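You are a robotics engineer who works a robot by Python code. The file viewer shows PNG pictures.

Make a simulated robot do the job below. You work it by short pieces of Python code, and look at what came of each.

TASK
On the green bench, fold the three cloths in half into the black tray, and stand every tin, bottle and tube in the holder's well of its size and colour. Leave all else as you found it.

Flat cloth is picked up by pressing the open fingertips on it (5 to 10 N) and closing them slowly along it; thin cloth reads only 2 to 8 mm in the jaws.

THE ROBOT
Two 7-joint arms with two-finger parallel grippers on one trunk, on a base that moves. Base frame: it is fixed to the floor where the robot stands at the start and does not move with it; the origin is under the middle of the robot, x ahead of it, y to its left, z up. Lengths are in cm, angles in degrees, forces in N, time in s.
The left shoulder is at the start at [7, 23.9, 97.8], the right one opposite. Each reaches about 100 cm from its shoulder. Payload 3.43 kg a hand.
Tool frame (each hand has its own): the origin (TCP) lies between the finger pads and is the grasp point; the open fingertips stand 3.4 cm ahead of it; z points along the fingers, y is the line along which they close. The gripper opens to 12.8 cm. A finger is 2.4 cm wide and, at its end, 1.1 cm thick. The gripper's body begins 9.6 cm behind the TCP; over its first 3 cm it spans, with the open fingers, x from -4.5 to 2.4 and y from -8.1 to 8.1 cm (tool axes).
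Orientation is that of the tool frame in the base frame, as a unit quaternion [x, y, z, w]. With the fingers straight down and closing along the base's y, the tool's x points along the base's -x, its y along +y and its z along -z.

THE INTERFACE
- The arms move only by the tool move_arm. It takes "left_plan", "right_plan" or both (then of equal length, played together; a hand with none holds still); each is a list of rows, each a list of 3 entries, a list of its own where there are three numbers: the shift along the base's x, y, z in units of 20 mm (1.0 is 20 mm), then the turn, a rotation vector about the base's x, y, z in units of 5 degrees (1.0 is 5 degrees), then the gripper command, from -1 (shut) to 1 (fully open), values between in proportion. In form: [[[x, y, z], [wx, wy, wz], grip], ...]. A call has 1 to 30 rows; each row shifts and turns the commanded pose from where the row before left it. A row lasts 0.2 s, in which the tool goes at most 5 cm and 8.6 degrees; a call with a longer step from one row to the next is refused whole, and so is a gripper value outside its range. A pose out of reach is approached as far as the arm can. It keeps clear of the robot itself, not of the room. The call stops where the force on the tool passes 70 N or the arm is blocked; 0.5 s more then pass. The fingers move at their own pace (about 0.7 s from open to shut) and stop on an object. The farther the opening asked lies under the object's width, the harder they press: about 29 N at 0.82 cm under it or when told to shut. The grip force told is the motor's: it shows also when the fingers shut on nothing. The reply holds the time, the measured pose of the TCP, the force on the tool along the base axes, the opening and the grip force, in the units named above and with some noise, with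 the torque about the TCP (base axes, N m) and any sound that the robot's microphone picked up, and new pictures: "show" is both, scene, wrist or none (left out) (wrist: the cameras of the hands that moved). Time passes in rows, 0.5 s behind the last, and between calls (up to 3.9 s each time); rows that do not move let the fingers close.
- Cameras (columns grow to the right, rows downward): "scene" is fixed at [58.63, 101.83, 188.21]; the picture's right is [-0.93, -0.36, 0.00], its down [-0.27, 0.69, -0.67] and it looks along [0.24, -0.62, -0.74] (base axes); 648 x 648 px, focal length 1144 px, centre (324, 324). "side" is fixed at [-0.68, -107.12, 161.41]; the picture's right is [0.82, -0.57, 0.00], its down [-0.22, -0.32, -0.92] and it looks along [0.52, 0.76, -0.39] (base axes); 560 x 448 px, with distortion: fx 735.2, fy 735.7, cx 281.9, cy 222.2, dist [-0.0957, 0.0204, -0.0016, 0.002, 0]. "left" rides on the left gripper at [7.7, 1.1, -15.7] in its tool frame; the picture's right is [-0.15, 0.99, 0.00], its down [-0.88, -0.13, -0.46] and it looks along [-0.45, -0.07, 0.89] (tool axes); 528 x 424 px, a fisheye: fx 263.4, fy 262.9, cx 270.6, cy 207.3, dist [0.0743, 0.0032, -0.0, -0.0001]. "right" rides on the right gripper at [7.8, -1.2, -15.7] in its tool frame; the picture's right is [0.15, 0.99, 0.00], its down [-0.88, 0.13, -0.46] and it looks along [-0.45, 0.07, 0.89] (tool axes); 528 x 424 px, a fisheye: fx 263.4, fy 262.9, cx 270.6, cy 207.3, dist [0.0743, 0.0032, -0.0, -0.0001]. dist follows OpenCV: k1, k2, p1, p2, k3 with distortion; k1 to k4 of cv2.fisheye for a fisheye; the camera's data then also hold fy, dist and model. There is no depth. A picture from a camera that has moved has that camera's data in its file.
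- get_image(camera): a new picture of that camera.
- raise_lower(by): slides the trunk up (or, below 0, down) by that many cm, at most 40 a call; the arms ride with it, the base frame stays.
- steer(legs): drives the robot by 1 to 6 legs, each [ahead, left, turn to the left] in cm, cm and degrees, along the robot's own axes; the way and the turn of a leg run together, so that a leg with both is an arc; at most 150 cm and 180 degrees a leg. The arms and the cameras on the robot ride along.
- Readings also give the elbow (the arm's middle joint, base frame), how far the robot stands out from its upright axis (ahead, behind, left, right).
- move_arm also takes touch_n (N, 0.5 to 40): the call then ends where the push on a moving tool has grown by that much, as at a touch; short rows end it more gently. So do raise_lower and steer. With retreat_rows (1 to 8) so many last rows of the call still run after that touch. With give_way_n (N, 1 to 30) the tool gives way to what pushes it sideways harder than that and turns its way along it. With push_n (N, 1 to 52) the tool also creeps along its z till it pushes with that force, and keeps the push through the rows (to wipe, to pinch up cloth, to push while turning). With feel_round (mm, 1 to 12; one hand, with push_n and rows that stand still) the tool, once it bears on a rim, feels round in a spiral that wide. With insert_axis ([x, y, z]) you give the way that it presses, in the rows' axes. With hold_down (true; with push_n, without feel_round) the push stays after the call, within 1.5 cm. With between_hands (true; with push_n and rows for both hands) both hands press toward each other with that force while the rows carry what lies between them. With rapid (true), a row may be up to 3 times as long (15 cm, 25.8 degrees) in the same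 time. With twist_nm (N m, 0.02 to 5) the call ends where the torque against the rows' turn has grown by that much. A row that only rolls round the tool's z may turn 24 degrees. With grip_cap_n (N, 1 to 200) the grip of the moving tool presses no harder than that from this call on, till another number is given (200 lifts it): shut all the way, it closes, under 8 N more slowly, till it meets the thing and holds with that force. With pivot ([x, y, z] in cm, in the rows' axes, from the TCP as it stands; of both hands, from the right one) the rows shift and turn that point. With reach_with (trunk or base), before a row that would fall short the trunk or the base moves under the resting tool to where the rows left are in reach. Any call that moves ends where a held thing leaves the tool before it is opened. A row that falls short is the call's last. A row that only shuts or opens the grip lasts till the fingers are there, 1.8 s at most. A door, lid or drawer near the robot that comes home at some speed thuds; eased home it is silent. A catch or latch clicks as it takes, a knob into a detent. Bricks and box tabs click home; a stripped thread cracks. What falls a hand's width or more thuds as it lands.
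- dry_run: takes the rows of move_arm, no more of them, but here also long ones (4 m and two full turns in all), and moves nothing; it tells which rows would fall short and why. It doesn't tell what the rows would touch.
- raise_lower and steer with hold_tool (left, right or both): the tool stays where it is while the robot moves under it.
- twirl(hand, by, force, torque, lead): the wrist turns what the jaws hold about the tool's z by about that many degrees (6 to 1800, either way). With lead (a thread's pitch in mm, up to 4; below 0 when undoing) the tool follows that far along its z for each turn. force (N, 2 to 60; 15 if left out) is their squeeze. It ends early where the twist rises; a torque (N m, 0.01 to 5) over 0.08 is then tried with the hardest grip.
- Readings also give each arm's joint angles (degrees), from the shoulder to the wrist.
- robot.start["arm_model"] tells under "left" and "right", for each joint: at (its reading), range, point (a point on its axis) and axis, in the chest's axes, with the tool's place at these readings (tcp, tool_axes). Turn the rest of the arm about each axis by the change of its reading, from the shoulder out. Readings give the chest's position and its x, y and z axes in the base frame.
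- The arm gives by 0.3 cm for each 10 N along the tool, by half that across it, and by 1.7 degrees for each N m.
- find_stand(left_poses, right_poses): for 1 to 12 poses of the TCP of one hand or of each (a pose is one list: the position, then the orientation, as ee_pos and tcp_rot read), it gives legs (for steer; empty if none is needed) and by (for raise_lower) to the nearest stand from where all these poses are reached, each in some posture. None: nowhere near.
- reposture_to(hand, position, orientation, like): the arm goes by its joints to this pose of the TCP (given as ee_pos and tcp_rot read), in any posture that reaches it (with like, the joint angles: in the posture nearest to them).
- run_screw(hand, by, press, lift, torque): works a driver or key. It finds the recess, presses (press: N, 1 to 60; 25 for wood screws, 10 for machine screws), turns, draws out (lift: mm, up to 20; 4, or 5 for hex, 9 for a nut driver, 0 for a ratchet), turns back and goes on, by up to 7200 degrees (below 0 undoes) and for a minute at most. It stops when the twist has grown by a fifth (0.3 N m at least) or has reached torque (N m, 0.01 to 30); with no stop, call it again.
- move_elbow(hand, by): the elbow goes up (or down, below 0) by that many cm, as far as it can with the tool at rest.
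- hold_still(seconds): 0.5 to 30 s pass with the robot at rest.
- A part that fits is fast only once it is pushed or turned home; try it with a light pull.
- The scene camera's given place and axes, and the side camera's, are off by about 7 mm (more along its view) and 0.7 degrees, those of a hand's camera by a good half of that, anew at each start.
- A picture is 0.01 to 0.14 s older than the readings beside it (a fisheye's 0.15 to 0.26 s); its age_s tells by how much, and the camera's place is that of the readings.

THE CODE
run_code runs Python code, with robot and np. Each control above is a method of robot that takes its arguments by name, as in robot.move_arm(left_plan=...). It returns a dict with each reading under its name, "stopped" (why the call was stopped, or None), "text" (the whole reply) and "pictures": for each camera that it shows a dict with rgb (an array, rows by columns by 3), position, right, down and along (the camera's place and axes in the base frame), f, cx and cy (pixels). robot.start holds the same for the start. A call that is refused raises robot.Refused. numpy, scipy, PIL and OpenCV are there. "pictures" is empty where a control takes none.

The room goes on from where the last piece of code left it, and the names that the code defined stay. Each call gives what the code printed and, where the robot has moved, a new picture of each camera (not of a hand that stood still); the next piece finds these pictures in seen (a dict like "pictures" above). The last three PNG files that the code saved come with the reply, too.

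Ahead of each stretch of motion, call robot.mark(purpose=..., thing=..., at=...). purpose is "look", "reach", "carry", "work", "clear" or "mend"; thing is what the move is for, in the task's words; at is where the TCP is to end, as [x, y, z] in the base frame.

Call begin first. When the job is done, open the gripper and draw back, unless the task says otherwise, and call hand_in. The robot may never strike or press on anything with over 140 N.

Request:
begin()

```text
The code runs in /workdir/runs/start0.
time_s: 0.0
left_ee_pos: [53.83, 29.18, 103.28]
left_tcp_rot: [-0.001, 1.0, -0.001, -0.001]
left_ft_force: [0.0, 0.0, 0.0]
left_wrist_torque: [0.0, 0.0, 0.0]
left_finger_gap: 12.8
left_grip_force: 0.1
left_joint angles: [137.6, 45.4, -113.0, 98.8, -56.6, 97.9, -130.9]
left_elbow: [29.7, 52.3, 120.7]
right_ee_pos: [50.7, -12.72, 105.87]
right_tcp_rot: [0.001, 1.0, -0.001, -0.001]
right_ft_force: [0.0, 0.0, 0.0]
right_wrist_torque: [0.0, 0.0, 0.0]
right_finger_gap: 12.8
right_grip_force: 0.2
right_joint angles: [132.1, 30.3, -98.2, 99.4, -52.3, 97.5, -110.9]
right_elbow: [36.0, -42.7, 123.3]
trunk travel left (down, up): [-45.8, 48.2]
robot x, y, heading: [0.02, -0.01, 0.3]
stands out: [59.0, 30.0, 61.0, 50.0]
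chest position: [0.36, 0.06, 97.73]
chest axes: [[1.0, 0.0, -0.0037], [0.0, 1.0, -0.0006], [0.0037, 0.0006, 1.0]]
at 0 s; pictures: scene, right, left, side
```

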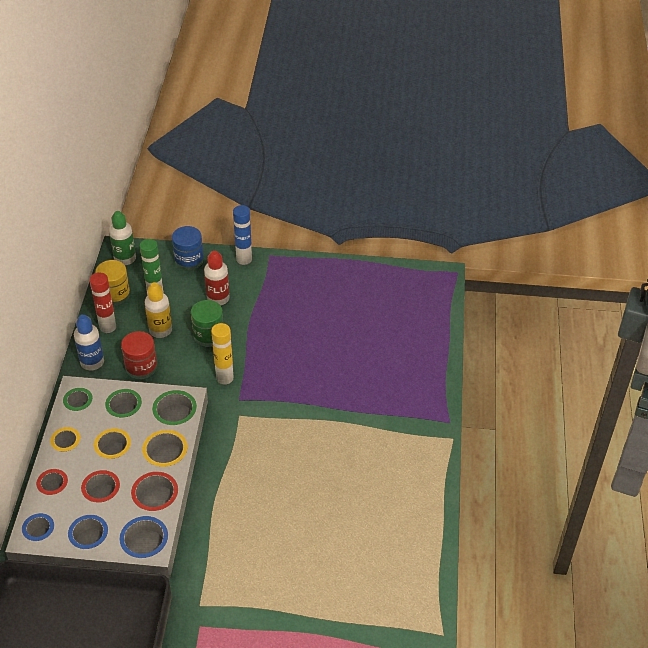

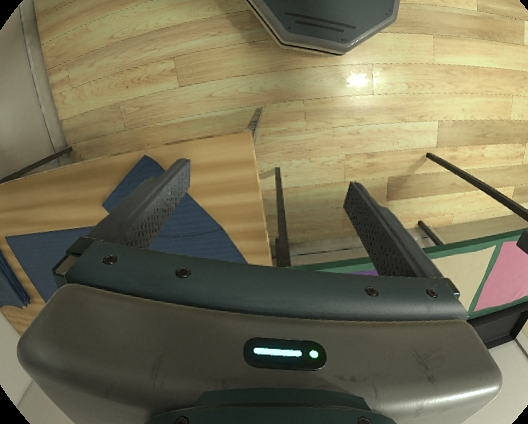

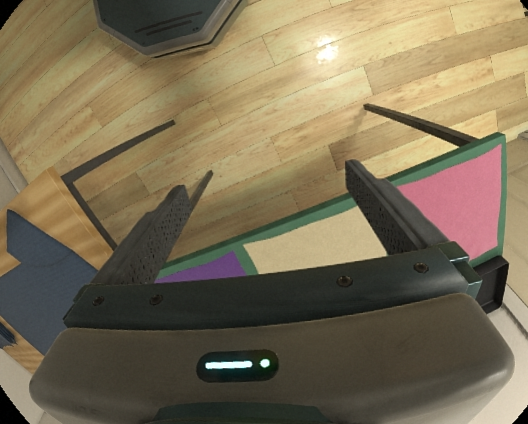

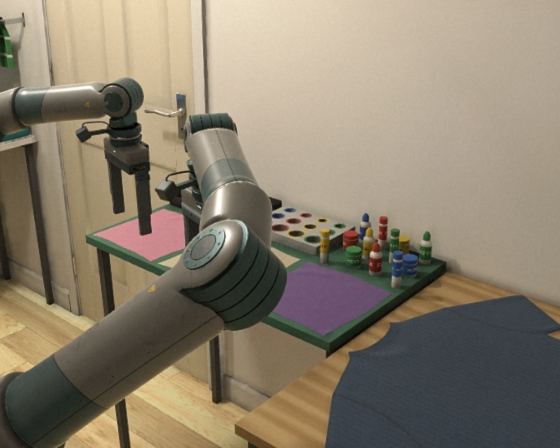

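```python
import numpy as np, cv2
from PIL import Image
s=robot.start
for k,v in s.items():
    if k not in('pictures',): print(k, v)
for k,p in s['pictures'].items():
    print(k,{a:b for a,b in p.items() if a!='rgb'})
def up(img,box,sc,name):
    x0,y0,x1,y1=box
    c=img[y0:y1,x0:x1]
    c=cv2.resize(c,None,fx=sc,fy=sc,interpolation=cv2.INTER_CUBIC)
    Image.fromarray(c).save(name)
up(s['pictures']['scene']['rgb'],(0,190,300,648),2.5,'a.png')
up(s['pictures']['side']['rgb'],(240,180,460,360),5,'b.png')
```

```text
stopped None
text time_s: 0.0
left_ee_pos: [53.83, 29.18, 103.28]
left_tcp_rot: [-0.001, 1.0, -0.001, -0.001]
left_ft_force: [0.0, 0.0, 0.0]
left_wrist_torque: [0.0, 0.0, 0.0]
left_finger_gap: 12.8
left_grip_force: 0.1
left_joint angles: [137.6, 45.4, -113.0, 98.8, -56.6, 97.9, -130.9]
left_elbow: [29.7, 52.3, 120.7]
right_ee_pos: [50.7, -12.72, 105.87]
right_tcp_rot: [0.001, 1.0, -0.001, -0.001]
right_ft_force: [0.0, 0.0, 0.0]
right_wrist_torque: [0.0, 0.0, 0.0]
right_finger_gap: 12.8
right_grip_force: 0.2
right_joint angles: [132.1, 30.3, -98.2, 99.4, -52.3, 97.5, -110.9]
right_elbow: [36.0, -42.7, 123.3]
trunk travel left (down, up): [-45.8, 48.2]
robot x, y, heading: [0.02, -0.01, 0.3]
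stands out: [59.0, 30.0, 61.0, 50.0]
chest position: [0.36, 0.06, 97.73]
chest axes: [[1.0, 0.0, -0.0037], [0.0, 1.0, -0.0006], [0.0037, 0.0006, 1.0]]
time_s 0.0
left_ee_pos [53.83, 29.18, 103.28]
left_tcp_rot [-0.001, 1.0, -0.001, -0.001]
left_ft_force [0.0, 0.0, 0.0]
left_wrist_torque [0.0, 0.0, 0.0]
left_finger_gap 12.8
left_grip_force 0.1
left_joint angles [137.6, 45.4, -113.0, 98.8, -56.6, 97.9, -130.9]
left_elbow [29.7, 52.3, 120.7]
right_ee_pos [50.7, -12.72, 105.87]
right_tcp_rot [0.001, 1.0, -0.001, -0.001]
right_ft_force [0.0, 0.0, 0.0]
right_wrist_torque [0.0, 0.0, 0.0]
right_finger_gap 12.8
right_grip_force 0.2
right_joint angles [132.1, 30.3, -98.2, 99.4, -52.3, 97.5, -110.9]
right_elbow [36.0, -42.7, 123.3]
trunk travel left (down, up) [-45.8, 48.2]
robot x, y, heading [0.02, -0.01, 0.3]
stands out [59.0, 30.0, 61.0, 50.0]
chest position [0.36, 0.06, 97.73]
chest axes [[1.0, 0.0, -0.0037], [0.0, 1.0, -0.0006], [0.0037, 0.0006, 1.0]]
arm_model {'left': {'at': [137.57, 45.42, -112.97, 98.83, -56.57, 97.89, -130.9], 'range': [[-66.0, 170.0], [-23.0, 147.0], [-147.0, 147.0], [2.0, 144.0], [-164.0, 164.0], [-115.0, 115.0], [-172.0, 172.0]], 'point': [[6.64, 16.27, 0.07], [6.64, 23.89, 0.07], [12.7, 33.04, 6.76], [29.22, 52.28, 23.09], [38.1, 46.19, 26.4], [52.94, 29.07, 29.62], [52.97, 29.07, 24.12]], 'axis': [[0.0, -1.0, -0.0006], [-0.7406, -0.0004, 0.6719], [-0.4716, -0.712, -0.5203], [0.4952, 0.2743, -0.8243], [-0.6486, 0.748, -0.1407], [0.7552, 0.6555, 0.0035], [-0.0049, 0.0004, 1.0]], 'slides': [False, False, False, False, False, False, False], 'tcp': [53.06, 29.06, 6.02], 'tool_axes': [[-1.0, -0.001, -0.0049], [-0.001, 1.0, -0.0004], [0.0049, -0.0004, -1.0]]}, 'right': {'at': [132.06, 30.27, -98.19, 99.4, -52.31, 97.51, -110.91], 'range': [[-66.0, 170.0],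 [-23.0, 147.0], [-147.0, 147.0], [2.0, 144.0], [-164.0, 164.0], [-115.0, 115.0], [-172.0, 172.0]], 'point': [[6.64, -16.38, 0.05], [6.64, -24.0, 0.05], [14.85, -30.48, 7.51], [35.53, -42.82, 25.67], [41.66, -34.02, 29.1], [49.77, -12.83, 32.13], [49.8, -12.83, 26.63]], 'axis': [[0.0, -1.0, -0.0006], [0.6726, 0.0004, -0.74], [0.6391, -0.5045, 0.5806], [-0.6126, 0.1226, 0.7808], [0.3544, 0.9256, 0.1327], [-0.9336, 0.3583, -0.0057], [0.0061, -0.0001, -1.0]], 'slides': [False, False, False, False, False, False, False], 'tcp': [49.91, -12.84, 8.53], 'tool_axes': [[-1.0, 0.0015, -0.0061], [0.0015, 1.0, -0.0001], [0.0061, -0.0001, -1.0]]}}
scene {'position': array([ 58.63, 101.83, 188.21]), 'right': array([-0.9322, -0.3618,  0.    ]), 'down': array([-0.2689,  0.6928, -0.6691]), 'along': array([ 0.2421, -0.6238, -0.7432]), 'f': 1143.6, 'cx': 324.0, 'cy': 324.0, 'age_s': 0.086}
right {'position': array([ 42.94, -13.78, 121.66]), 'right': array([-0.145 ,  0.9894, -0.0029]), 'down': array([0.8808, 0.1305, 0.4552]), 'along': array([ 0.4508,  0.0634, -0.8904]), 'f': 263.4, 'cx': 270.6, 'cy': 207.3, 'fy': 262.9, 'dist': array([ 0.0743,  0.0032, -0.    , -0.0001]), 'model': 'fisheye', 'age_s': 0.183}
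left {'position': array([ 46.1 ,  30.36, 118.91]), 'right': array([ 0.1453,  0.9894, -0.0035]), 'down': array([ 0.8814, -0.1278,  0.4548]), 'along': array([ 0.4496, -0.0691, -0.8905]), 'f': 263.4, 'cx': 270.6, 'cy': 207.3, 'fy': 262.9, 'dist': array([ 0.0743,  0.0032, -0.    , -0.0001]), 'model': 'fisheye', 'age_s': 0.187}
side {'position': array([  -0.68, -107.12,  161.41]), 'right': array([ 0.8235, -0.5673,  0.    ]), 'down': array([-0.2197, -0.3189, -0.922 ]), 'along': array([ 0.523 ,  0.7592, -0.3873]), 'f': 735.2, 'cx': 281.9, 'cy': 222.2, 'fy': 735.7, 'dist': array([-0.0957,  0.0204, -0.0016,  0.002 ,  0.    ]), 'model': 'radial', 'age_s': 0.098}
at 0 s; pictures: a.png, b.png
```

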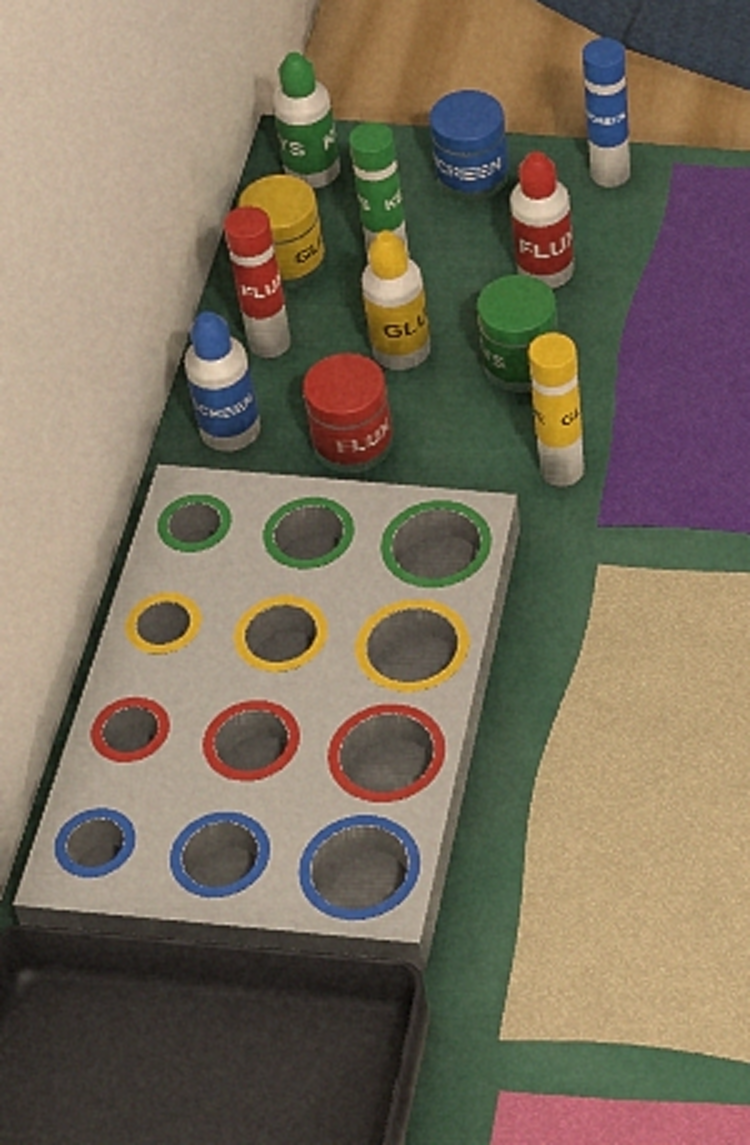

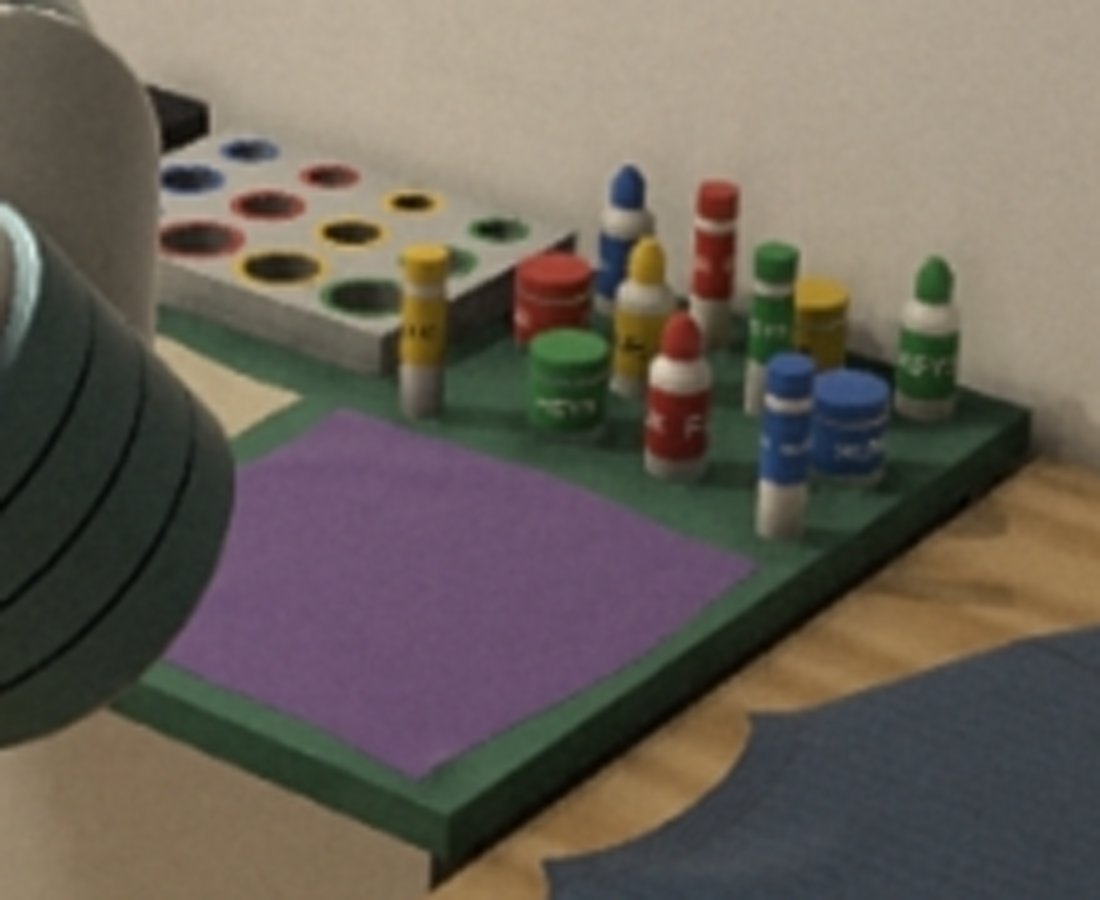

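```python
from scipy.spatial.transform import Rotation as Rot
from scipy.optimize import least_squares
import time
def grab(cam,n=6):
    ims=[]
    for i in range(n):
        r=robot.get_image(camera=cam)
        p=r['pictures'][cam] if 'pictures' in r else r
        ims.append(p['rgb'].astype(np.float32))
    p=dict(p); p['rgb']=np.clip(np.mean(ims,0)+.5,0,255).astype(np.uint8)
    return p
def Rm(c): return np.array([c['right'],c['down'],c['along']],float)
def proj(c,P):
    P=np.atleast_2d(np.array(P,float))
    q=(P-c['position'])@Rm(c).T
    f=c['f'];fy=c.get('fy',f); m=c.get('model')
    if m=='fisheye':
        r=np.hypot(q[:,0],q[:,1]); th=np.arctan2(r,q[:,2]); k=c['dist']
        td=th*(1+k[0]*th**2+k[1]*th**4+k[2]*th**6+k[3]*th**8)
        x=q[:,0]/np.maximum(r,1e-9)*td; y=q[:,1]/np.maximum(r,1e-9)*td
    else:
        x=q[:,0]/q[:,2]; y=q[:,1]/q[:,2]
        if m=='radial':
            k1,k2,p1,p2,k3=c['dist']; r2=x*x+y*y; d=1+k1*r2+k2*r2**2+k3*r2**3
            x,y=x*d+2*p1*x*y+p2*(r2+2*x*x), y*d+p1*(r2+2*y*y)+2*p2*x*y
    return np.stack([f*x+c['cx'],fy*y+c['cy']],1)
def ray(c,uv):
    uv=np.atleast_2d(np.array(uv,float))
    f=c['f'];fy=c.get('fy',f); m=c.get('model')
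    x=(uv[:,0]-c['cx'])/f; y=(uv[:,1]-c['cy'])/fy
    if m=='fisheye':
        td=np.hypot(x,y); th=td.copy(); k=c['dist']
        for i in range(20):
            th=th-(th*(1+k[0]*th**2+k[1]*th**4+k[2]*th**6+k[3]*th**8)-td)/(1+3*k[0]*th**2+5*k[1]*th**4+7*k[2]*th**6+9*k[3]*th**8)
        s_=np.sin(th)/np.maximum(td,1e-9)
        d=np.stack([x*s_,y*s_,np.cos(th)],1)
    else:
        if m=='radial':
            k1,k2,p1,p2,k3=c['dist']; x0,y0=x.copy(),y.copy()
            for i in range(20):
                r2=x*x+y*y; dd=1+k1*r2+k2*r2**2+k3*r2**3
                x,y=(x0-2*p1*x*y-p2*(r2+2*x*x))/dd,(y0-p1*(r2+2*y*y)-2*p2*x*y)/dd
        d=np.stack([x,y,np.ones_like(x)],1)
    d=d@np.linalg.inv(Rm(c)).T
    return d/np.linalg.norm(d,axis=1,keepdims=True)
def onz(c,uv,z):
    d=ray(c,uv); t=(z-c['position'][2])/d[:,2]
    return (c['position']+d*t[:,None]).squeeze()
def tri(obs):
    A=np.zeros((3,3));b=np.zeros(3)
    for c,uv in obs:
        d=ray(c,uv)[0]; M=np.eye(3)-np.outer(d,d); A+=M;b+=M@c['position']
    P=np.linalg.solve(A,b)
    return P,[np.round(proj(c,P)[0]-uv,1) for c,uv in obs]
np.set_printoptions(precision=2,suppress=True,linewidth=150)
t=time.time()
r=robot.get_image(camera='scene'); print(r.keys(), r.get('time_s'), r.get('text'))
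C0={k:grab(k) for k in ['scene','side','left','right']}
print(time.time()-t)
r=robot.get_image(camera='scene'); print(r.get('time_s'))
up(C0['scene']['rgb'],(50,190,290,420),5,'a.png')
up(C0['side']['rgb'],(260,195,460,305),6,'b.png')
up(C0['left']['rgb'],(140,120,528,330),3,'c.png')
```

```text
dict_keys(['stopped', 'text', 'taken', 'pictures']) None taken
9.39998722076416
None
at 0 s; pictures: a.png, b.png, c.png
```

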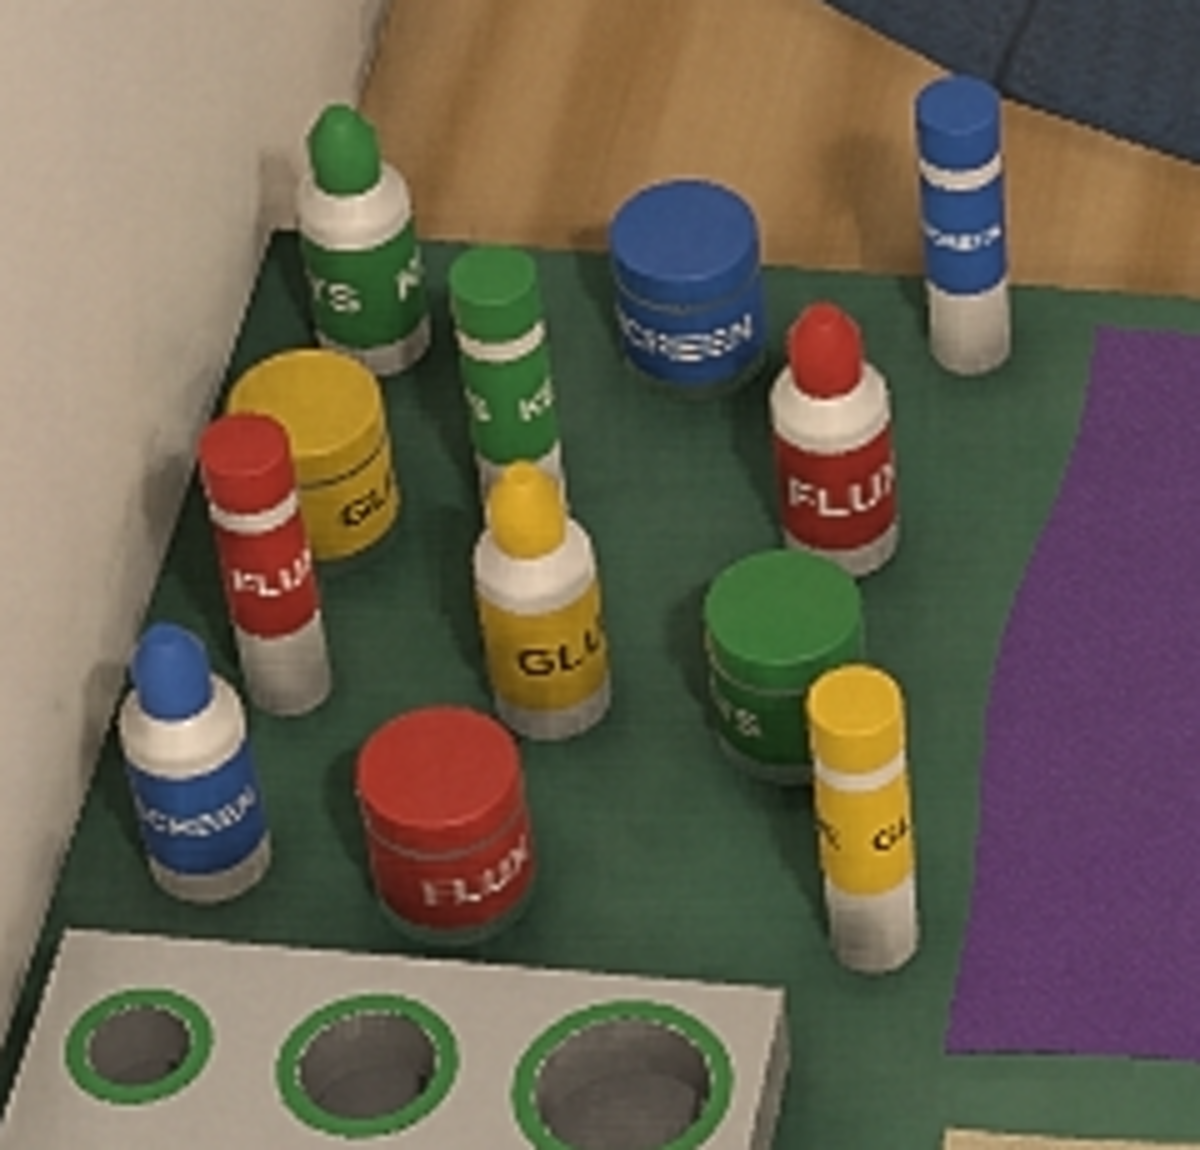

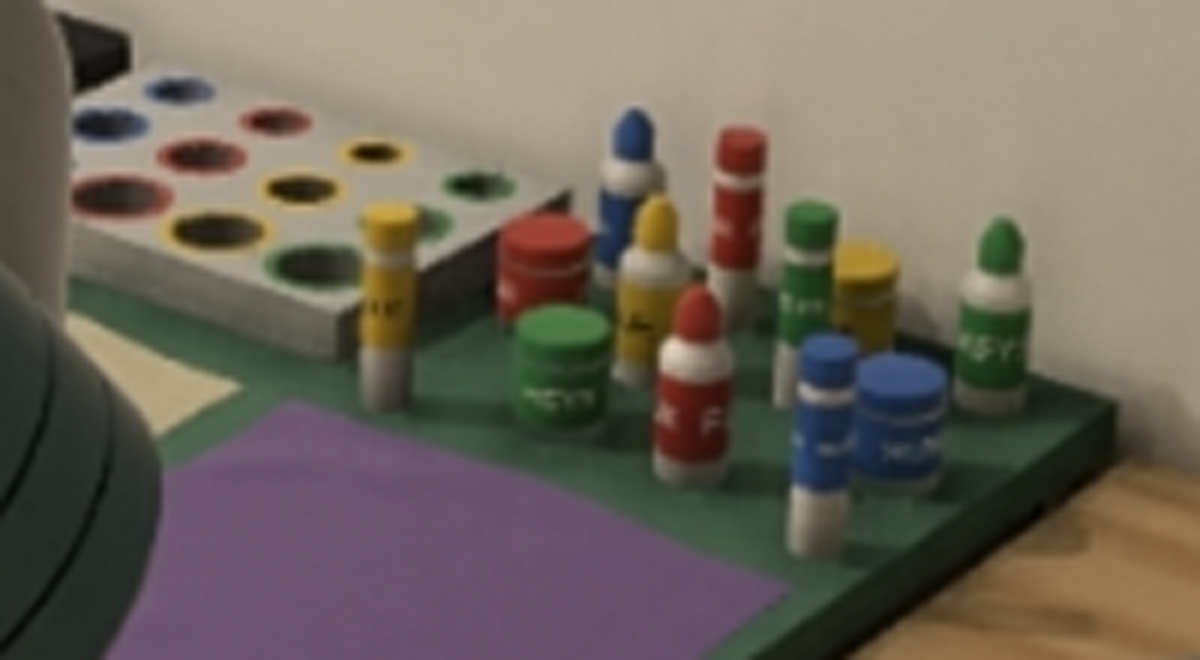

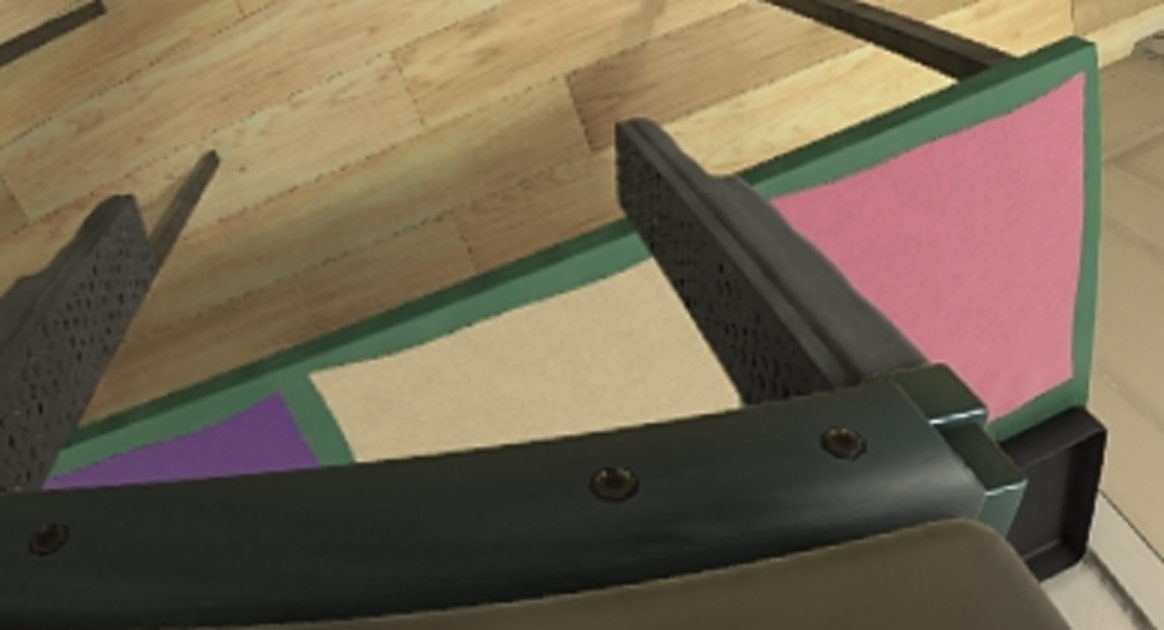

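```python
S,D=C0['scene'],C0['side']
a=lambda x,y:np.array([50+x/5,190+y/5]); b=lambda x,y:np.array([260+x/6,195+y/6])
pts={'gB':(a(341,112),b(1003,221)),'rB':(a(826,313),b(698,288)),'yB':(a(521,470),b(658,198)),'bB':(a(163,633),b(634,112)),
'gT':(a(493,277),b(812,210)),'rT':(a(245,444),b(742,136)),'yT':(a(856,698),b(391,212)),'bT':(a(958,105),b(830,346)),
'gN':(a(783,605),b(563,325)),'rN':(a(440,766),b(546,232)),'yN':(a(305,402),b(858,260)),'bN':(a(685,232),b(901,374)),
'benchfar':(a(273,230),b(1116,400)),'pur1':(a(1097,326),b(790,590)),'pur2':(a(945,1051),b(292,400)),'tan1':(a(945,1128),b(243,386)),
'hold1':(a(785,990),b(337,310)),'hold2':(a(66,930),b(571,189)),'wg0':(a(139,1046),b(479,185)),
'pur3':(np.array([457,272]),np.array([240+418/5,180+778/5])),'benchnear':(np.array([464.5,263.5]),np.array([240+449/5,180+815/5])),
'wy0':(np.array([163/2.5,190+623/2.5]),b(375,152)),'wy1':(np.array([281/2.5,190+633/2.5]),b(301,189)),'wy2':(np.array([412/2.5,190+645/2.5]),b(217,231)),
'wr0':(np.array([130/2.5,190+729/2.5]),b(276,121)),'wr1':(np.array([251/2.5,190+740/2.5]),b(202,156)),'wr2':(np.array([386/2.5,190+752/2.5]),b(119,196)),
'wb0':(np.array([95/2.5,190+843/2.5]),b(180,90))}
for k,(u,v) in pts.items():
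    print(k,*tri([(S,u),(D,v)]))
L=C0['left']; c=lambda x,y:np.array([140+x/3,120+y/3])
print(tri([(S,np.array([449.5,422])),(L,c(280,392))]))
print(tri([(S,np.array([453.5,439])),(L,c(308,374))]))
up(C0['scene']['rgb'],(0,370,324,648),3.5,'a.png')
up(C0['side']['rgb'],(70,180,300,300),5,'b.png')
up(C0['right']['rgb'],(240,120,528,360),4,'c.png')
```

```text
gB [123.04   9.57  88.7 ] [array([-1.5, -2.4]), array([-1.,  1.])]
rB [108.3   11.78  88.69] [array([-1.6, -2.2]), array([-1.1,  0.9])]
yB [112.85  19.46  88.77] [array([-1.6, -2.2]), array([-1. ,  0.8])]
bB [118.28  27.31  88.76] [array([-1.5, -2.2]), array([-0.9,  0.8])]
gT [116.38  14.02  89.22] [array([-1.9, -2.8]), array([-1.3,  1.1])]
rT [119.24  21.49  89.32] [array([-1.9, -2.7]), array([-1.1,  1. ])]
yT [102.    23.67  89.3 ] [array([-1.9, -2.4]), array([-1.2,  0.9])]
bT [108.15   4.02  89.15] [array([-1.6, -2.4]), array([-1.2,  1. ])]
gN [106.8   18.17  85.03] [array([-1.7, -2.3]), array([-1.1,  0.9])]
rN [112.25  25.89  85.04] [array([-1.9, -2.5]), array([-1.1,  0.9])]
yN [121.23  16.07  84.98] [array([-2. , -2.8]), array([-1.3,  1.1])]
bN [114.97   6.89  84.93] [array([-1.9, -2.7]), array([-1.4,  1.2])]
benchfar [127.86   6.77  80.32] [array([-1.3, -1.9]), array([-0.9,  0.8])]
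pur1 [105.29   2.2   80.35] [array([-0.9, -1.2]), array([-0.7,  0.5])]
pur2 [99.08 26.33 80.52] [array([-1.8, -2.1]), array([-1.1,  0.7])]
tan1 [98.11 28.49 80.59] [array([-1.8, -2.1]), array([-1.1,  0.7])]
hold1 [102.43  27.82  83.18] [array([-2.2, -2.7]), array([-1.3,  0.9])]
hold2 [119.13  32.34  83.12] [array([-1.8, -2.4]), array([-1. ,  0.8])]
wg0 [115.76  34.83  83.23] [array([-2.1, -2.8]), array([-1.2,  0.9])]
pur3 [80.87 -3.7  80.51] [array([-1.1, -1.2]), array([-0.9,  0.5])]
benchnear [80.56 -6.12 80.03] [array([-1.4, -1.5]), array([-1.2,  0.7])]
wy0 [114.19  40.48  83.29] [array([-2.1, -2.7]), array([-1.1,  0.9])]
wy1 [108.92  39.04  83.25] [array([-2. , -2.5]), array([-1.1,  0.8])]
wy2 [103.13  37.46  83.2 ] [array([-2.1, -2.5]), array([-1.2,  0.8])]
wr0 [112.65  46.06  83.3 ] [array([-2.3, -2.8]), array([-1.1,  0.8])]
wr1 [107.41  44.64  83.28] [array([-2.3, -2.7]), array([-1.2,  0.8])]
wr2 [101.65  43.03  83.25] [array([-2.5, -2.9]), array([-1.3,  0.9])]
wb0 [111.09  51.69  83.34] [array([-2.6, -3.1]), array([-1.3,  0.9])]
(array([74.69, 18.86, 78.38]), [array([-0.2, -0.6]), array([ 0.2, -0.3])])
(array([73.58, 20.94, 78.25]), [array([-0.4, -1.2]), array([ 0.4, -0.6])])
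at 0 s; pictures: a.png, b.png, c.png
```

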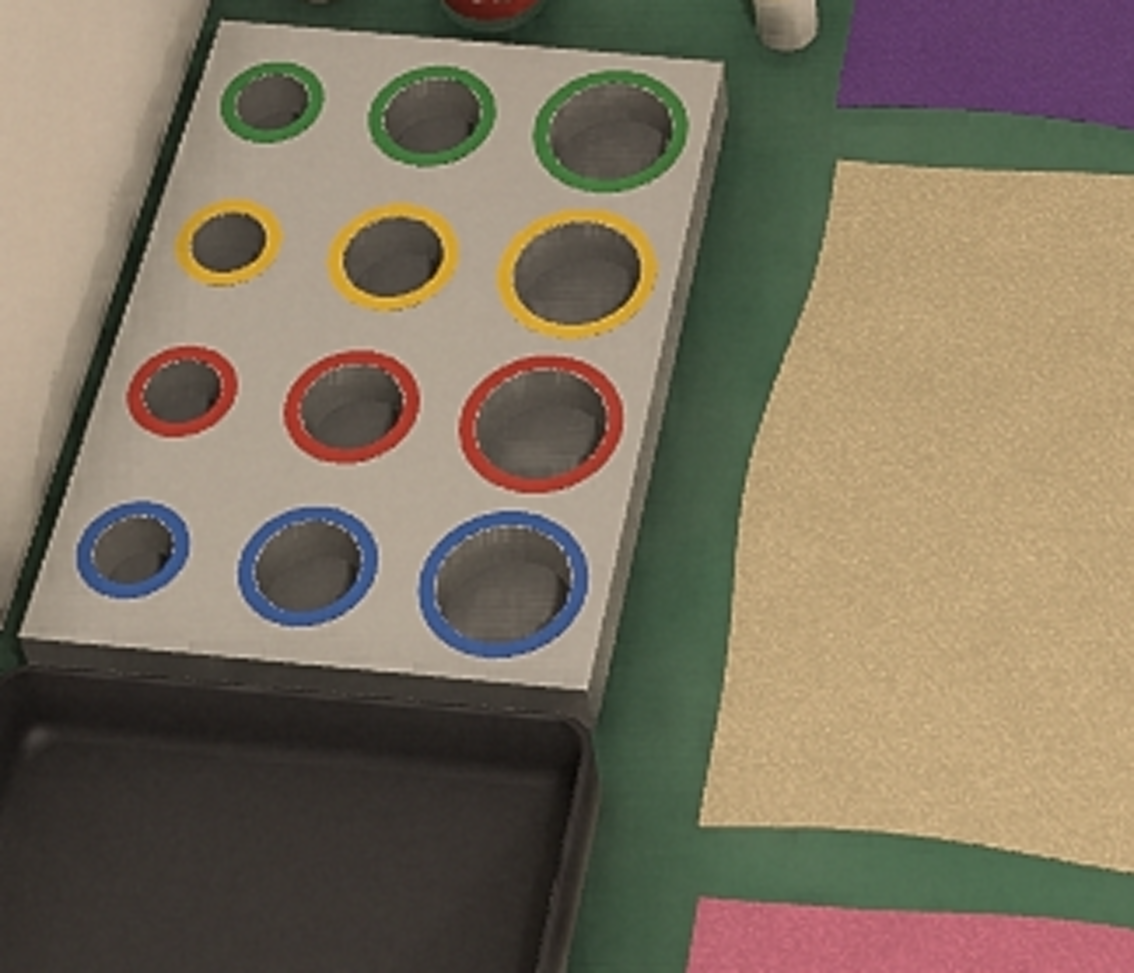

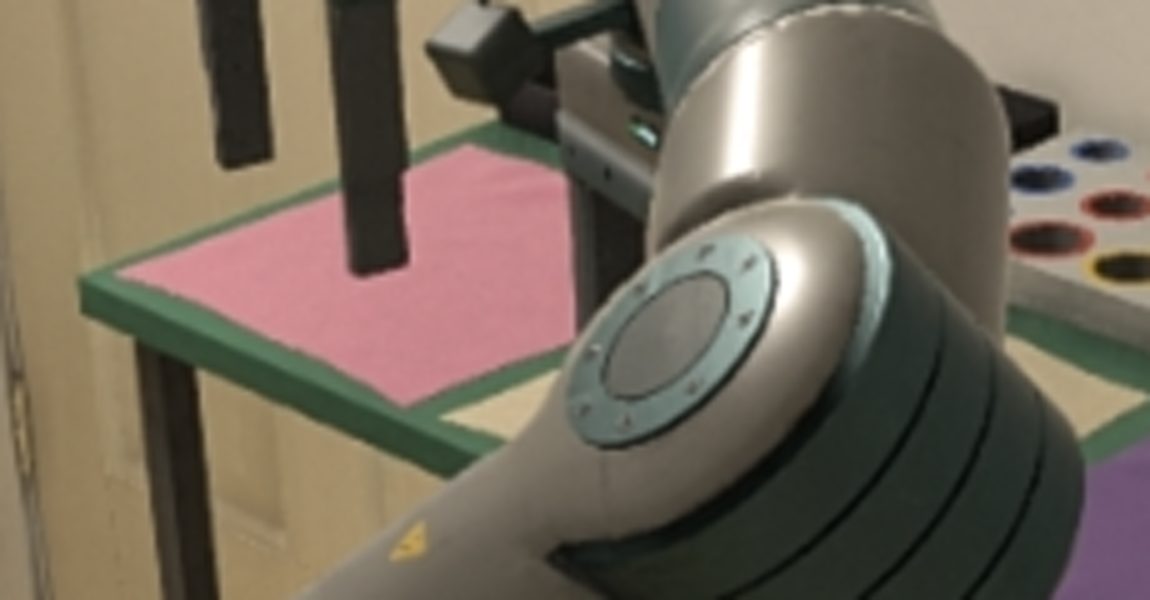

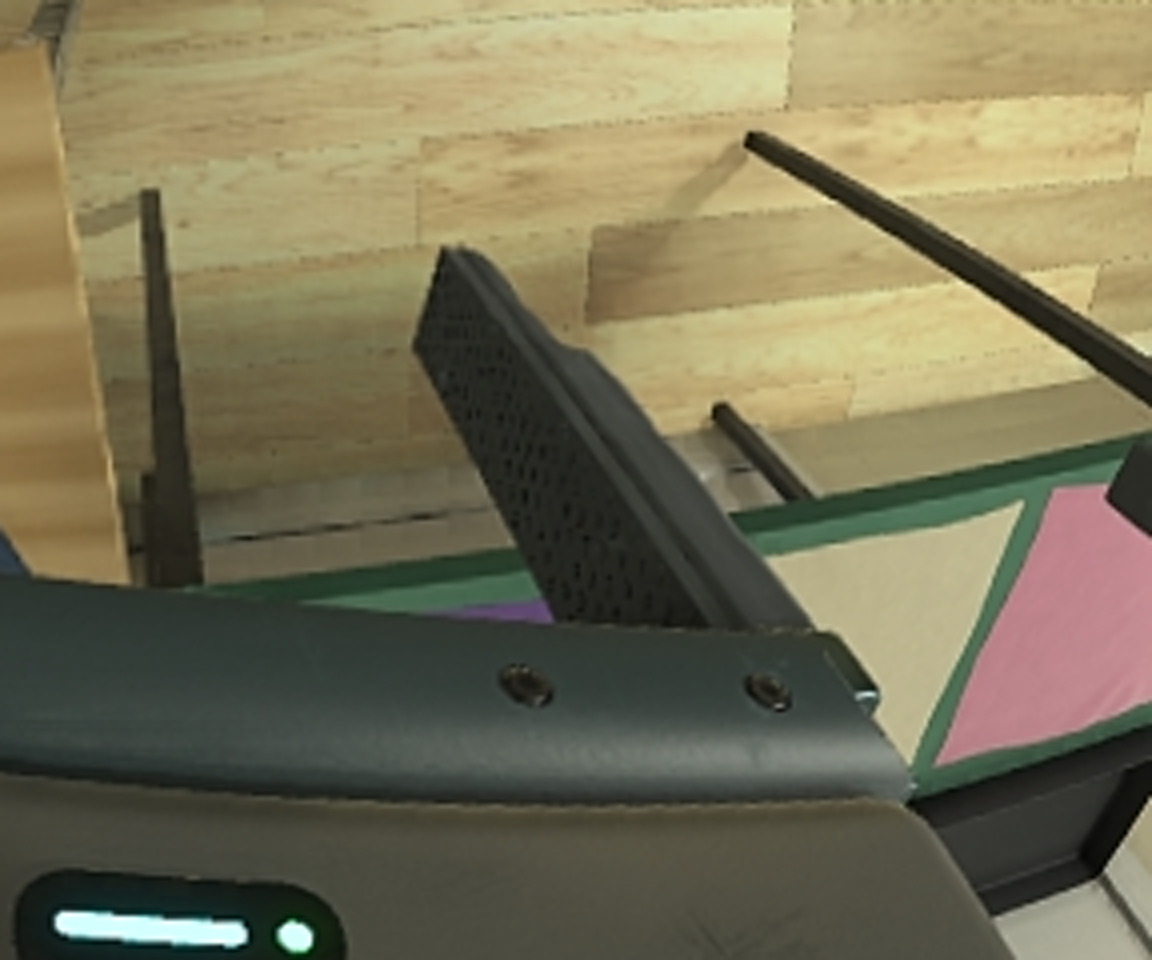

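```python
Rr=C0['right']
print('legs floor L', onz(L,[[211,171],[364,105],[174,121]],0))
print('legs floor R', onz(Rr,[[277,168],[428,154],[260,108],[419,222]],0))
print('wood corner',tri([(L,np.array([52,167])),(Rr,np.array([251,128])),(D,np.array([235,424]))]))
e=lambda x,y:np.array([70+x/5,180+y/5]); g=lambda x,y:np.array([240+x/4,120+y/4])
print('bench near left',tri([(L,c(1093,45)),(D,e(80,277))]))
print('pink nl',tri([(L,c(1085,71)),(D,e(115,273))]))
print('pink fl',tri([(L,c(1072,378)),(D,e(468,143))]))
print('pink nr',tri([(Rr,g(1054,488)),(D,e(403,407))]))
print('tan nl',tri([(Rr,g(1025,501)),(D,e(440,417)),(S,np.array([443.5,635]))]))
print('pink fr',tri([(Rr,g(935,766)),(S,np.array([699/3.5,370+897/3.5]))]))
print('tray',onz(L,[c(1085,408),c(1106,430),c(1086,560)],83), onz(S,[[590/3.5,370+720/3.5],[15/3.5,370+668/3.5]],83))
print(tri([(L,c(1086,560)),(Rr,g(1100,877))]))
up(C0['side']['rgb'],(0,0,560,448),2,'a.png')
up(C0['left']['rgb'],(0,0,528,424),2,'b.png')
up(C0['right']['rgb'],(0,0,528,424),2,'c.png')
```

```text
legs floor L [[ 82.52  -4.45   0.  ]
 [ 60.97  70.18   0.  ]
 [ 55.62 -16.32   0.  ]]
legs floor R [[ 82.87  -5.15  -0.  ]
 [ 61.85  71.03   0.  ]
 [ 55.59 -17.09   0.  ]
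 [101.39  81.88   0.  ]]
wood corner (array([ 51.79, -15.46,  77.5 ]), [array([-3. ,  0.6]), array([2.8, 4.8]), array([-2.4,  4.1])])
bench near left (array([56.42, 67.4 , 83.64]), [array([-0.7,  1.3]), array([-0.9, -0. ])])
pink nl (array([58.08, 67.13, 83.53]), [array([-1. ,  2.2]), array([-1.6,  0.1])])
pink fl (array([82.48, 75.37, 81.96]), [array([0.5, 4.5]), array([-2.4,  2.5])])
pink nr (array([61.56, 37.32, 86.67]), [array([ 0.1, -0.1]), array([0.1, 0. ])])
tan nl (array([67.04, 46.33, 80.02]), [array([1.9, 3. ]), array([-0.9,  3.6]), array([ 0.1, -1.6])])
pink fr (array([90.53, 54.54, 79.42]), [array([-0.5,  0.9]), array([2. , 2.3])])
tray [[ 83.41  76.04  83.  ]
 [ 86.37  79.52  83.  ]
 [102.92  84.83  83.  ]] [[ 95.21  51.96  83.  ]
 [111.97  56.6   83.  ]]
(array([102.76,  84.65,  83.15]), [array([0. , 0.2]), array([-0. , -0.1])])
at 0 s; pictures: a.png, b.png, c.png
```

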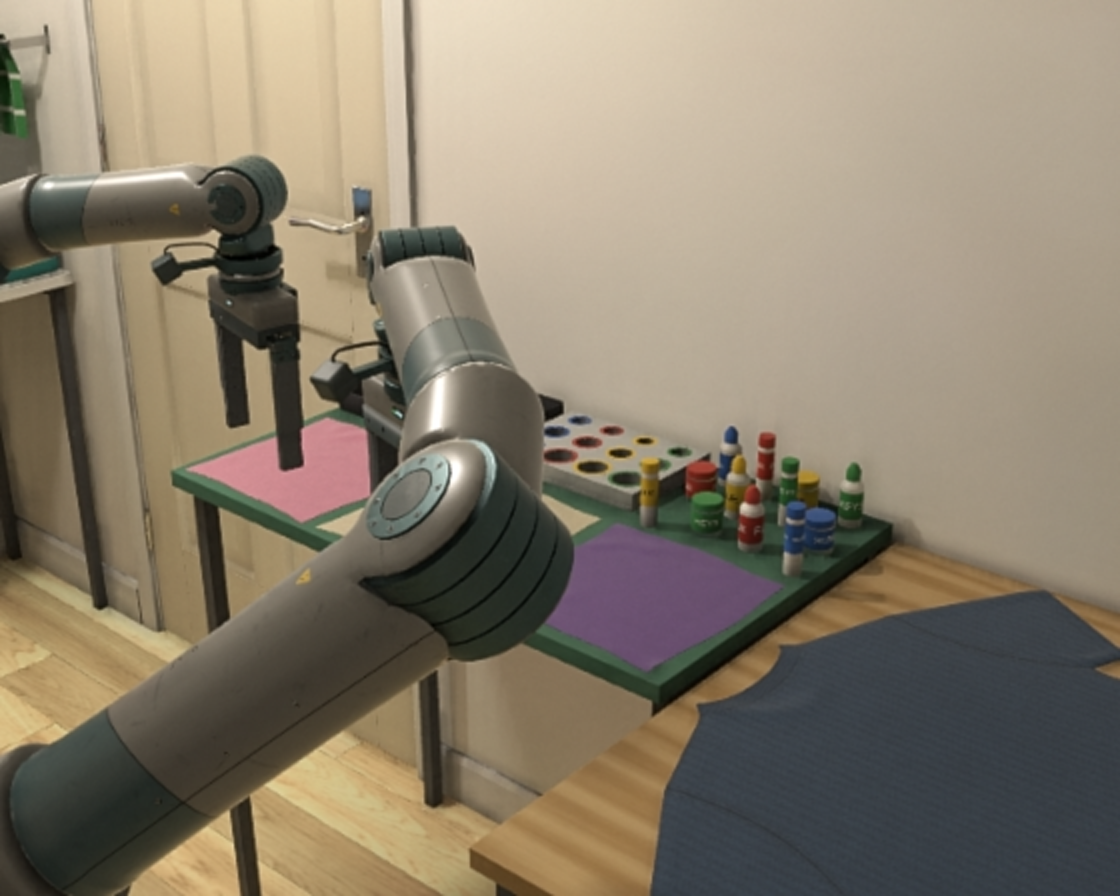

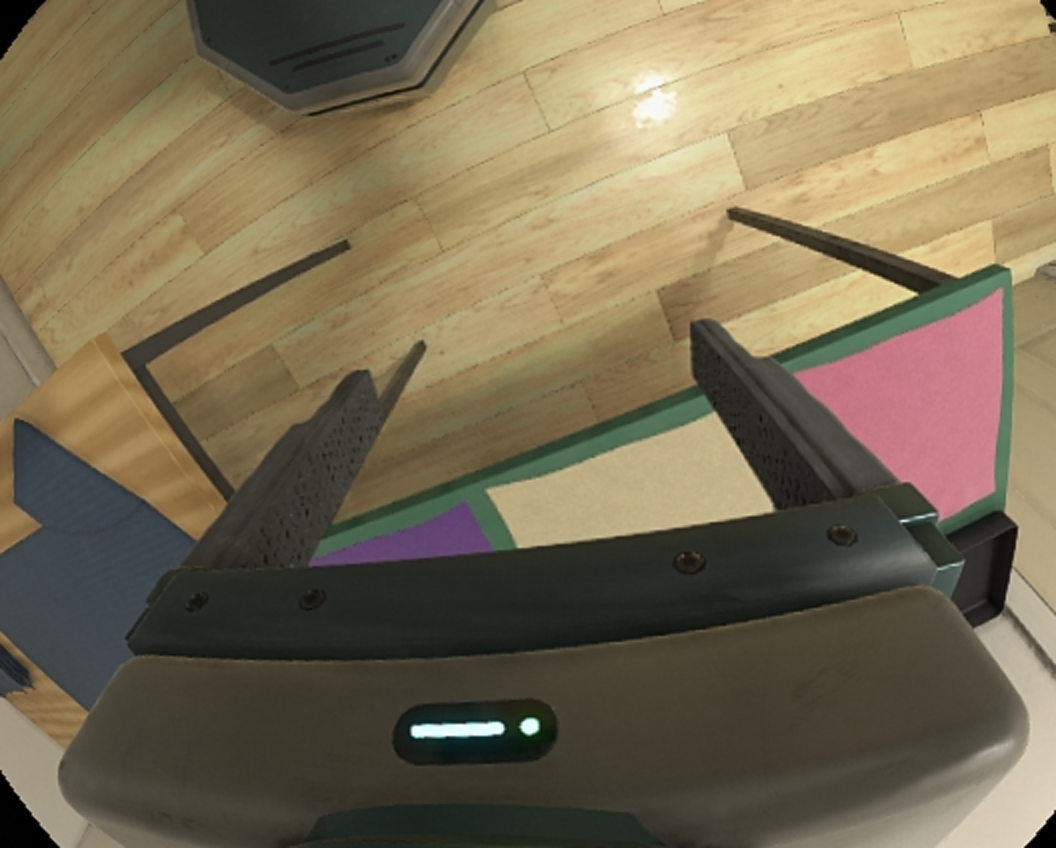

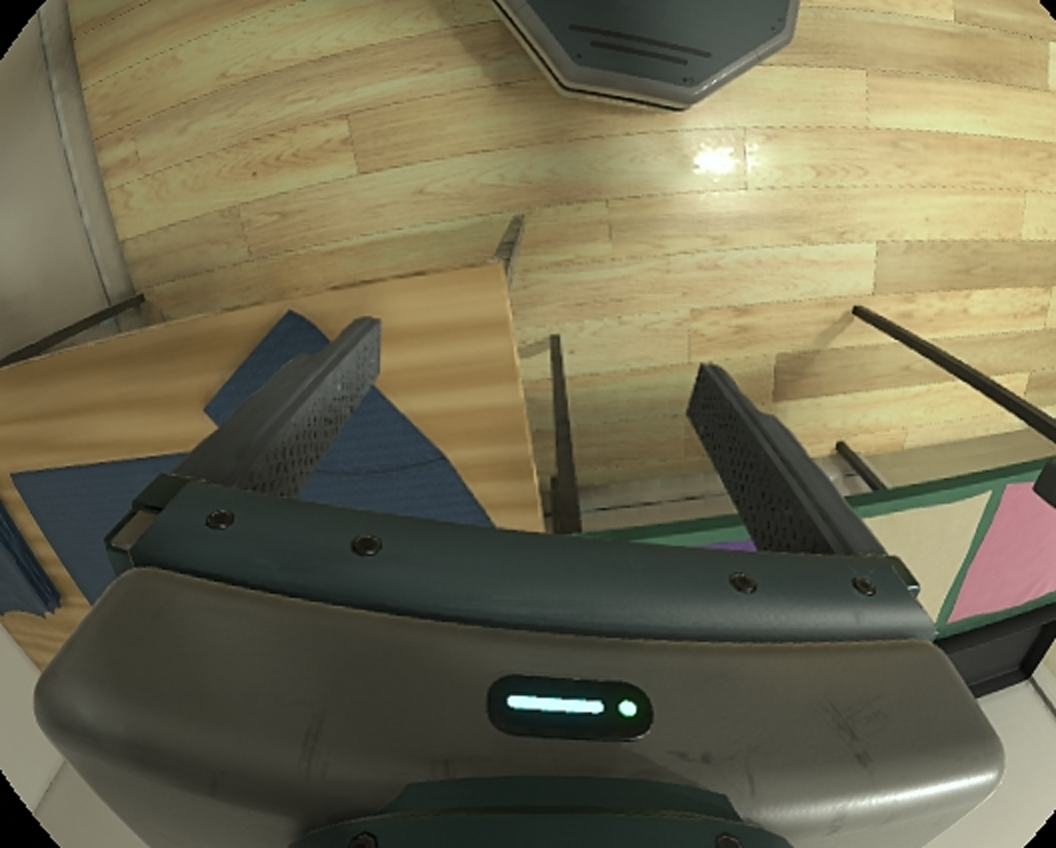

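```python
AM=s['arm_model']
def fk(h,q,full=False):
    m=AM[h]; R=np.eye(3); t=np.zeros(3); P=[]
    for i in range(7):
        p=np.array(m['point'][i]); ax=np.array(m['axis'][i]); ax=ax/np.linalg.norm(ax)
        P.append(R@p+t)
        Ri=Rot.from_rotvec(ax*np.radians(q[i]-m['at'][i])).as_matrix()
        t=t+R@(p-Ri@p); R=R@Ri
    T=R@np.array(m['tcp'])+t; A=R@np.array(m['tool_axes']).T
    return (T,A,np.array(P)) if full else (T,A)
def ik(h,T,A,q0,w=0.01):
    rg=np.array(AM[h]['range']); q0=np.clip(q0,rg[:,0]+3.1,rg[:,1]-3.1)
    def f(q):
        t,a_=fk(h,q); return np.r_[t-T,30*Rot.from_matrix(a_@A.T).as_rotvec(),w*(q-q0)*np.array([1,1,1,1,.5,.5,.2])]
    r=least_squares(f,q0,bounds=(rg[:,0]+3,rg[:,1]-3))
    return r.x,np.linalg.norm(r.fun[:6])
TH=np.radians(15.4); O=np.array([80.3,-6.1,0])
def setframe():
    global RB
    RB=Rot.from_rotvec([0,0,TH]).as_matrix()
setframe()
W=lambda p:np.array(p,float)@RB.T+O
B=lambda p:(np.array(p,float)-O)@RB
Rx=lambda d:Rot.from_euler('x',d,degrees=True).as_matrix(); Ry=lambda d:Rot.from_euler('y',d,degrees=True).as_matrix(); Rz=lambda d:Rot.from_euler('z',d,degrees=True).as_matrix()
DOWN=np.diag([-1.,1,-1])
for k,(u,v) in pts.items(): print(k,B(tri([(S,u),(D,v)])[0]))
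print(B([[83.41,76.04,83],[86.37,79.52,83],[102.9,84.8,83],[95.2,52,83],[112,56.6,83],[51.8,-15.5,77]]))
print(B(onz(L,[c(1093,45),c(1085,71),c(1072,378)],79.5)))
def test(su,sv,sz=97.73):
    ch=np.array([su,sv,sz]); out=[]
    for h,p,A in [('left',(14.5,23,83),Rz(90)@DOWN),('right',(14.5,4,83),Rz(-90)@DOWN),('left',(14.5,77,83),Rz(90)@DOWN),('right',(14.5,56,83),Rz(-90)@DOWN),
      ('left',(42,78,94),Ry(-30)@Rz(90)@DOWN),('right',(42,57,94),Ry(-30)@Rz(-90)@DOWN),('left',(32,78,85),Ry(-40)@Rz(90)@DOWN),('right',(32,57,85),Ry(-40)@Rz(-90)@DOWN),
      ('right',(45,4,88),Ry(-25)@DOWN),('right',(45,48,95),Ry(-25)@DOWN),('right',(32,48,90),DOWN),('right',(30,2,90),DOWN)]:
        q,e_=ik(h,np.array(p)-ch,A,np.array(AM[h]['at']))
        print(h,p,np.round(q),round(e_,2),'elbow',np.round(fk(h,q,True)[2][3]+ch))
test(-32,42)
```

```text
gB [45.37  3.76 88.7 ]
rB [31.74  9.8  88.69]
yB [38.17 16.   88.77]
bB [45.49 22.13 88.76]
gT [40.13  9.82 89.22]
rT [44.87 16.26 89.32]
yT [28.83 22.94 89.3 ]
bT [29.54  2.36 89.15]
gN [32.   16.36 85.03]
rN [39.3  22.36 85.04]
yN [45.35 10.5  84.98]
bN [36.87  3.32 84.93]
benchfar [49.27 -0.22 80.32]
pur1 [26.3   1.36 80.35]
pur2 [26.72 26.27 80.52]
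tan1 [26.36 28.62 80.59]
hold1 [30.35 26.82 83.18]
hold2 [47.64 26.74 83.12]
wg0 [45.06 30.05 83.23]
pur3 [ 1.19  2.16 80.51]
benchnear [ 0.24 -0.09 80.03]
wy0 [45.04 35.9  83.29]
wy1 [39.58 35.92 83.25]
wy2 [33.57 35.93 83.2 ]
wr0 [45.04 41.7  83.3 ]
wr1 [39.61 41.72 83.28]
wr2 [33.63 41.7  83.25]
wb0 [45.03 47.54 83.34]
[[ 24.81  78.36  83.  ]
 [ 28.59  80.93  83.  ]
 [ 45.93  81.63  83.  ]
 [ 29.79  52.06  83.  ]
 [ 47.21  52.03  83.  ]
 [-29.97  -1.49  77.  ]]
[[-1.38 81.26 79.5 ]
 [ 0.1  80.46 79.5 ]
 [25.28 79.91 79.5 ]]
left (14.5, 23, 83) [ 119.  -11. -109.   90.  -58.   68.   -1.] 0.01 elbow [ 11.  55. 117.]
right (14.5, 4, 83) [ 120.   68. -112.  123.  -77.   89.  -38.] 0.01 elbow [ -9. -21. 106.]
left (14.5, 77, 83) [ 128.   63. -123.  124.  -75.   83.  -35.] 0.01 elbow [ -7. 103. 110.]
right (14.5, 56, 83) [ 115.   -3. -104.   97.  -66.   73.    3.] 0.01 elbow [ 13.  23. 115.]
left (42, 78, 94) [ 125.   47. -120.   90.  -86.   64.  -49.] 0.0 elbow [  1.  95. 114.]
right (42, 57, 94) [ 115.   -9. -106.   59.  -86.   74.  -21.] 0.02 elbow [ 13.  28. 115.]
left (32, 78, 85) [ 123.   63. -123.  121. -116.   59.  -23.] 0.01 elbow [ -6. 103. 108.]
right (32, 57, 85) [ 113.   -5. -108.   93. -109.   75.   13.] 0.01 elbow [ 14.  25. 113.]
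right (45, 4, 88) [ 113.   46. -112.   80.  -87.   67. -146.] 0.01 elbow [  5. -11. 109.]
right (45, 48, 95) [ 115.   -1. -106.   59.  -82.   76. -121.] 0.02 elbow [ 14.  22. 115.]
right (32, 48, 90) [ 114.    3. -105.   70.  -63.   86. -117.] 0.02 elbow [ 14.  19. 114.]
right (30, 2, 90) [ 119.   52. -111.   88.  -73.   93. -146.] 0.0 elbow [  0. -14. 111.]
at 0 s; pictures: none, as the robot has not moved
```

```python
C0['scene']=grab('scene',16); C0['side']=grab('side',16)
tgt=W([-32,42,0]); h0=np.radians(0.3); d=Rz(-0.3)[:2,:2]@(tgt[:2]-[0.02,-0.01]); th=TH-h0
V=np.array([[np.sin(th),-(1-np.cos(th))],[1-np.cos(th),np.sin(th)]])/th
leg=np.linalg.solve(V,d); print(leg,tgt)
robot.mark(purpose='reach',thing='the three cloths on the green bench',at=[float(x) for x in W([21.8,71,103.3])])
st=robot.steer(legs=[[float(leg[0]),float(leg[1]),float(np.degrees(th))]])
print(st['text'])
```

```text
[41.58 20.49] [38.3  25.89  0.  ]
time_s: 3.0
left_ee_pos: [82.41, 68.26, 103.42]
left_tcp_rot: [-0.135, 0.991, -0.001, -0.001]
left_ft_force: [-0.2, 0.0, 0.0]
left_wrist_torque: [-0.01, 0.0, -0.02]
left_finger_gap: 12.8
left_grip_force: 0.1
left_joint angles: [137.6, 45.5, -112.9, 98.8, -56.5, 97.9, -130.9]
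left_elbow: [53.1, 84.3, 120.7]
right_ee_pos: [90.53, 27.03, 106.0]
right_tcp_rot: [-0.133, 0.991, -0.001, 0.0]
right_ft_force: [-0.3, -0.1, -0.3]
right_wrist_torque: [0.04, -0.05, 0.01]
right_finger_gap: 12.8
right_grip_force: 0.0
right_joint angles: [132.1, 30.2, -98.2, 99.4, -52.2, 97.6, -110.9]
right_elbow: [84.4, -5.71, 123.3]
trunk travel left (down, up): [-45.8, 48.2]
robot x, y, heading: [38.88, 26.11, 15.4]
stands out: [59.0, 30.0, 61.0, 50.0]
chest position: [38.67, 25.98, 97.74]
chest axes: [[0.964, 0.2658, -0.0026], [-0.2658, 0.964, 0.0], [0.0025, 0.0007, 1.0]]
at 3 s; pictures: scene, right, left, side
```

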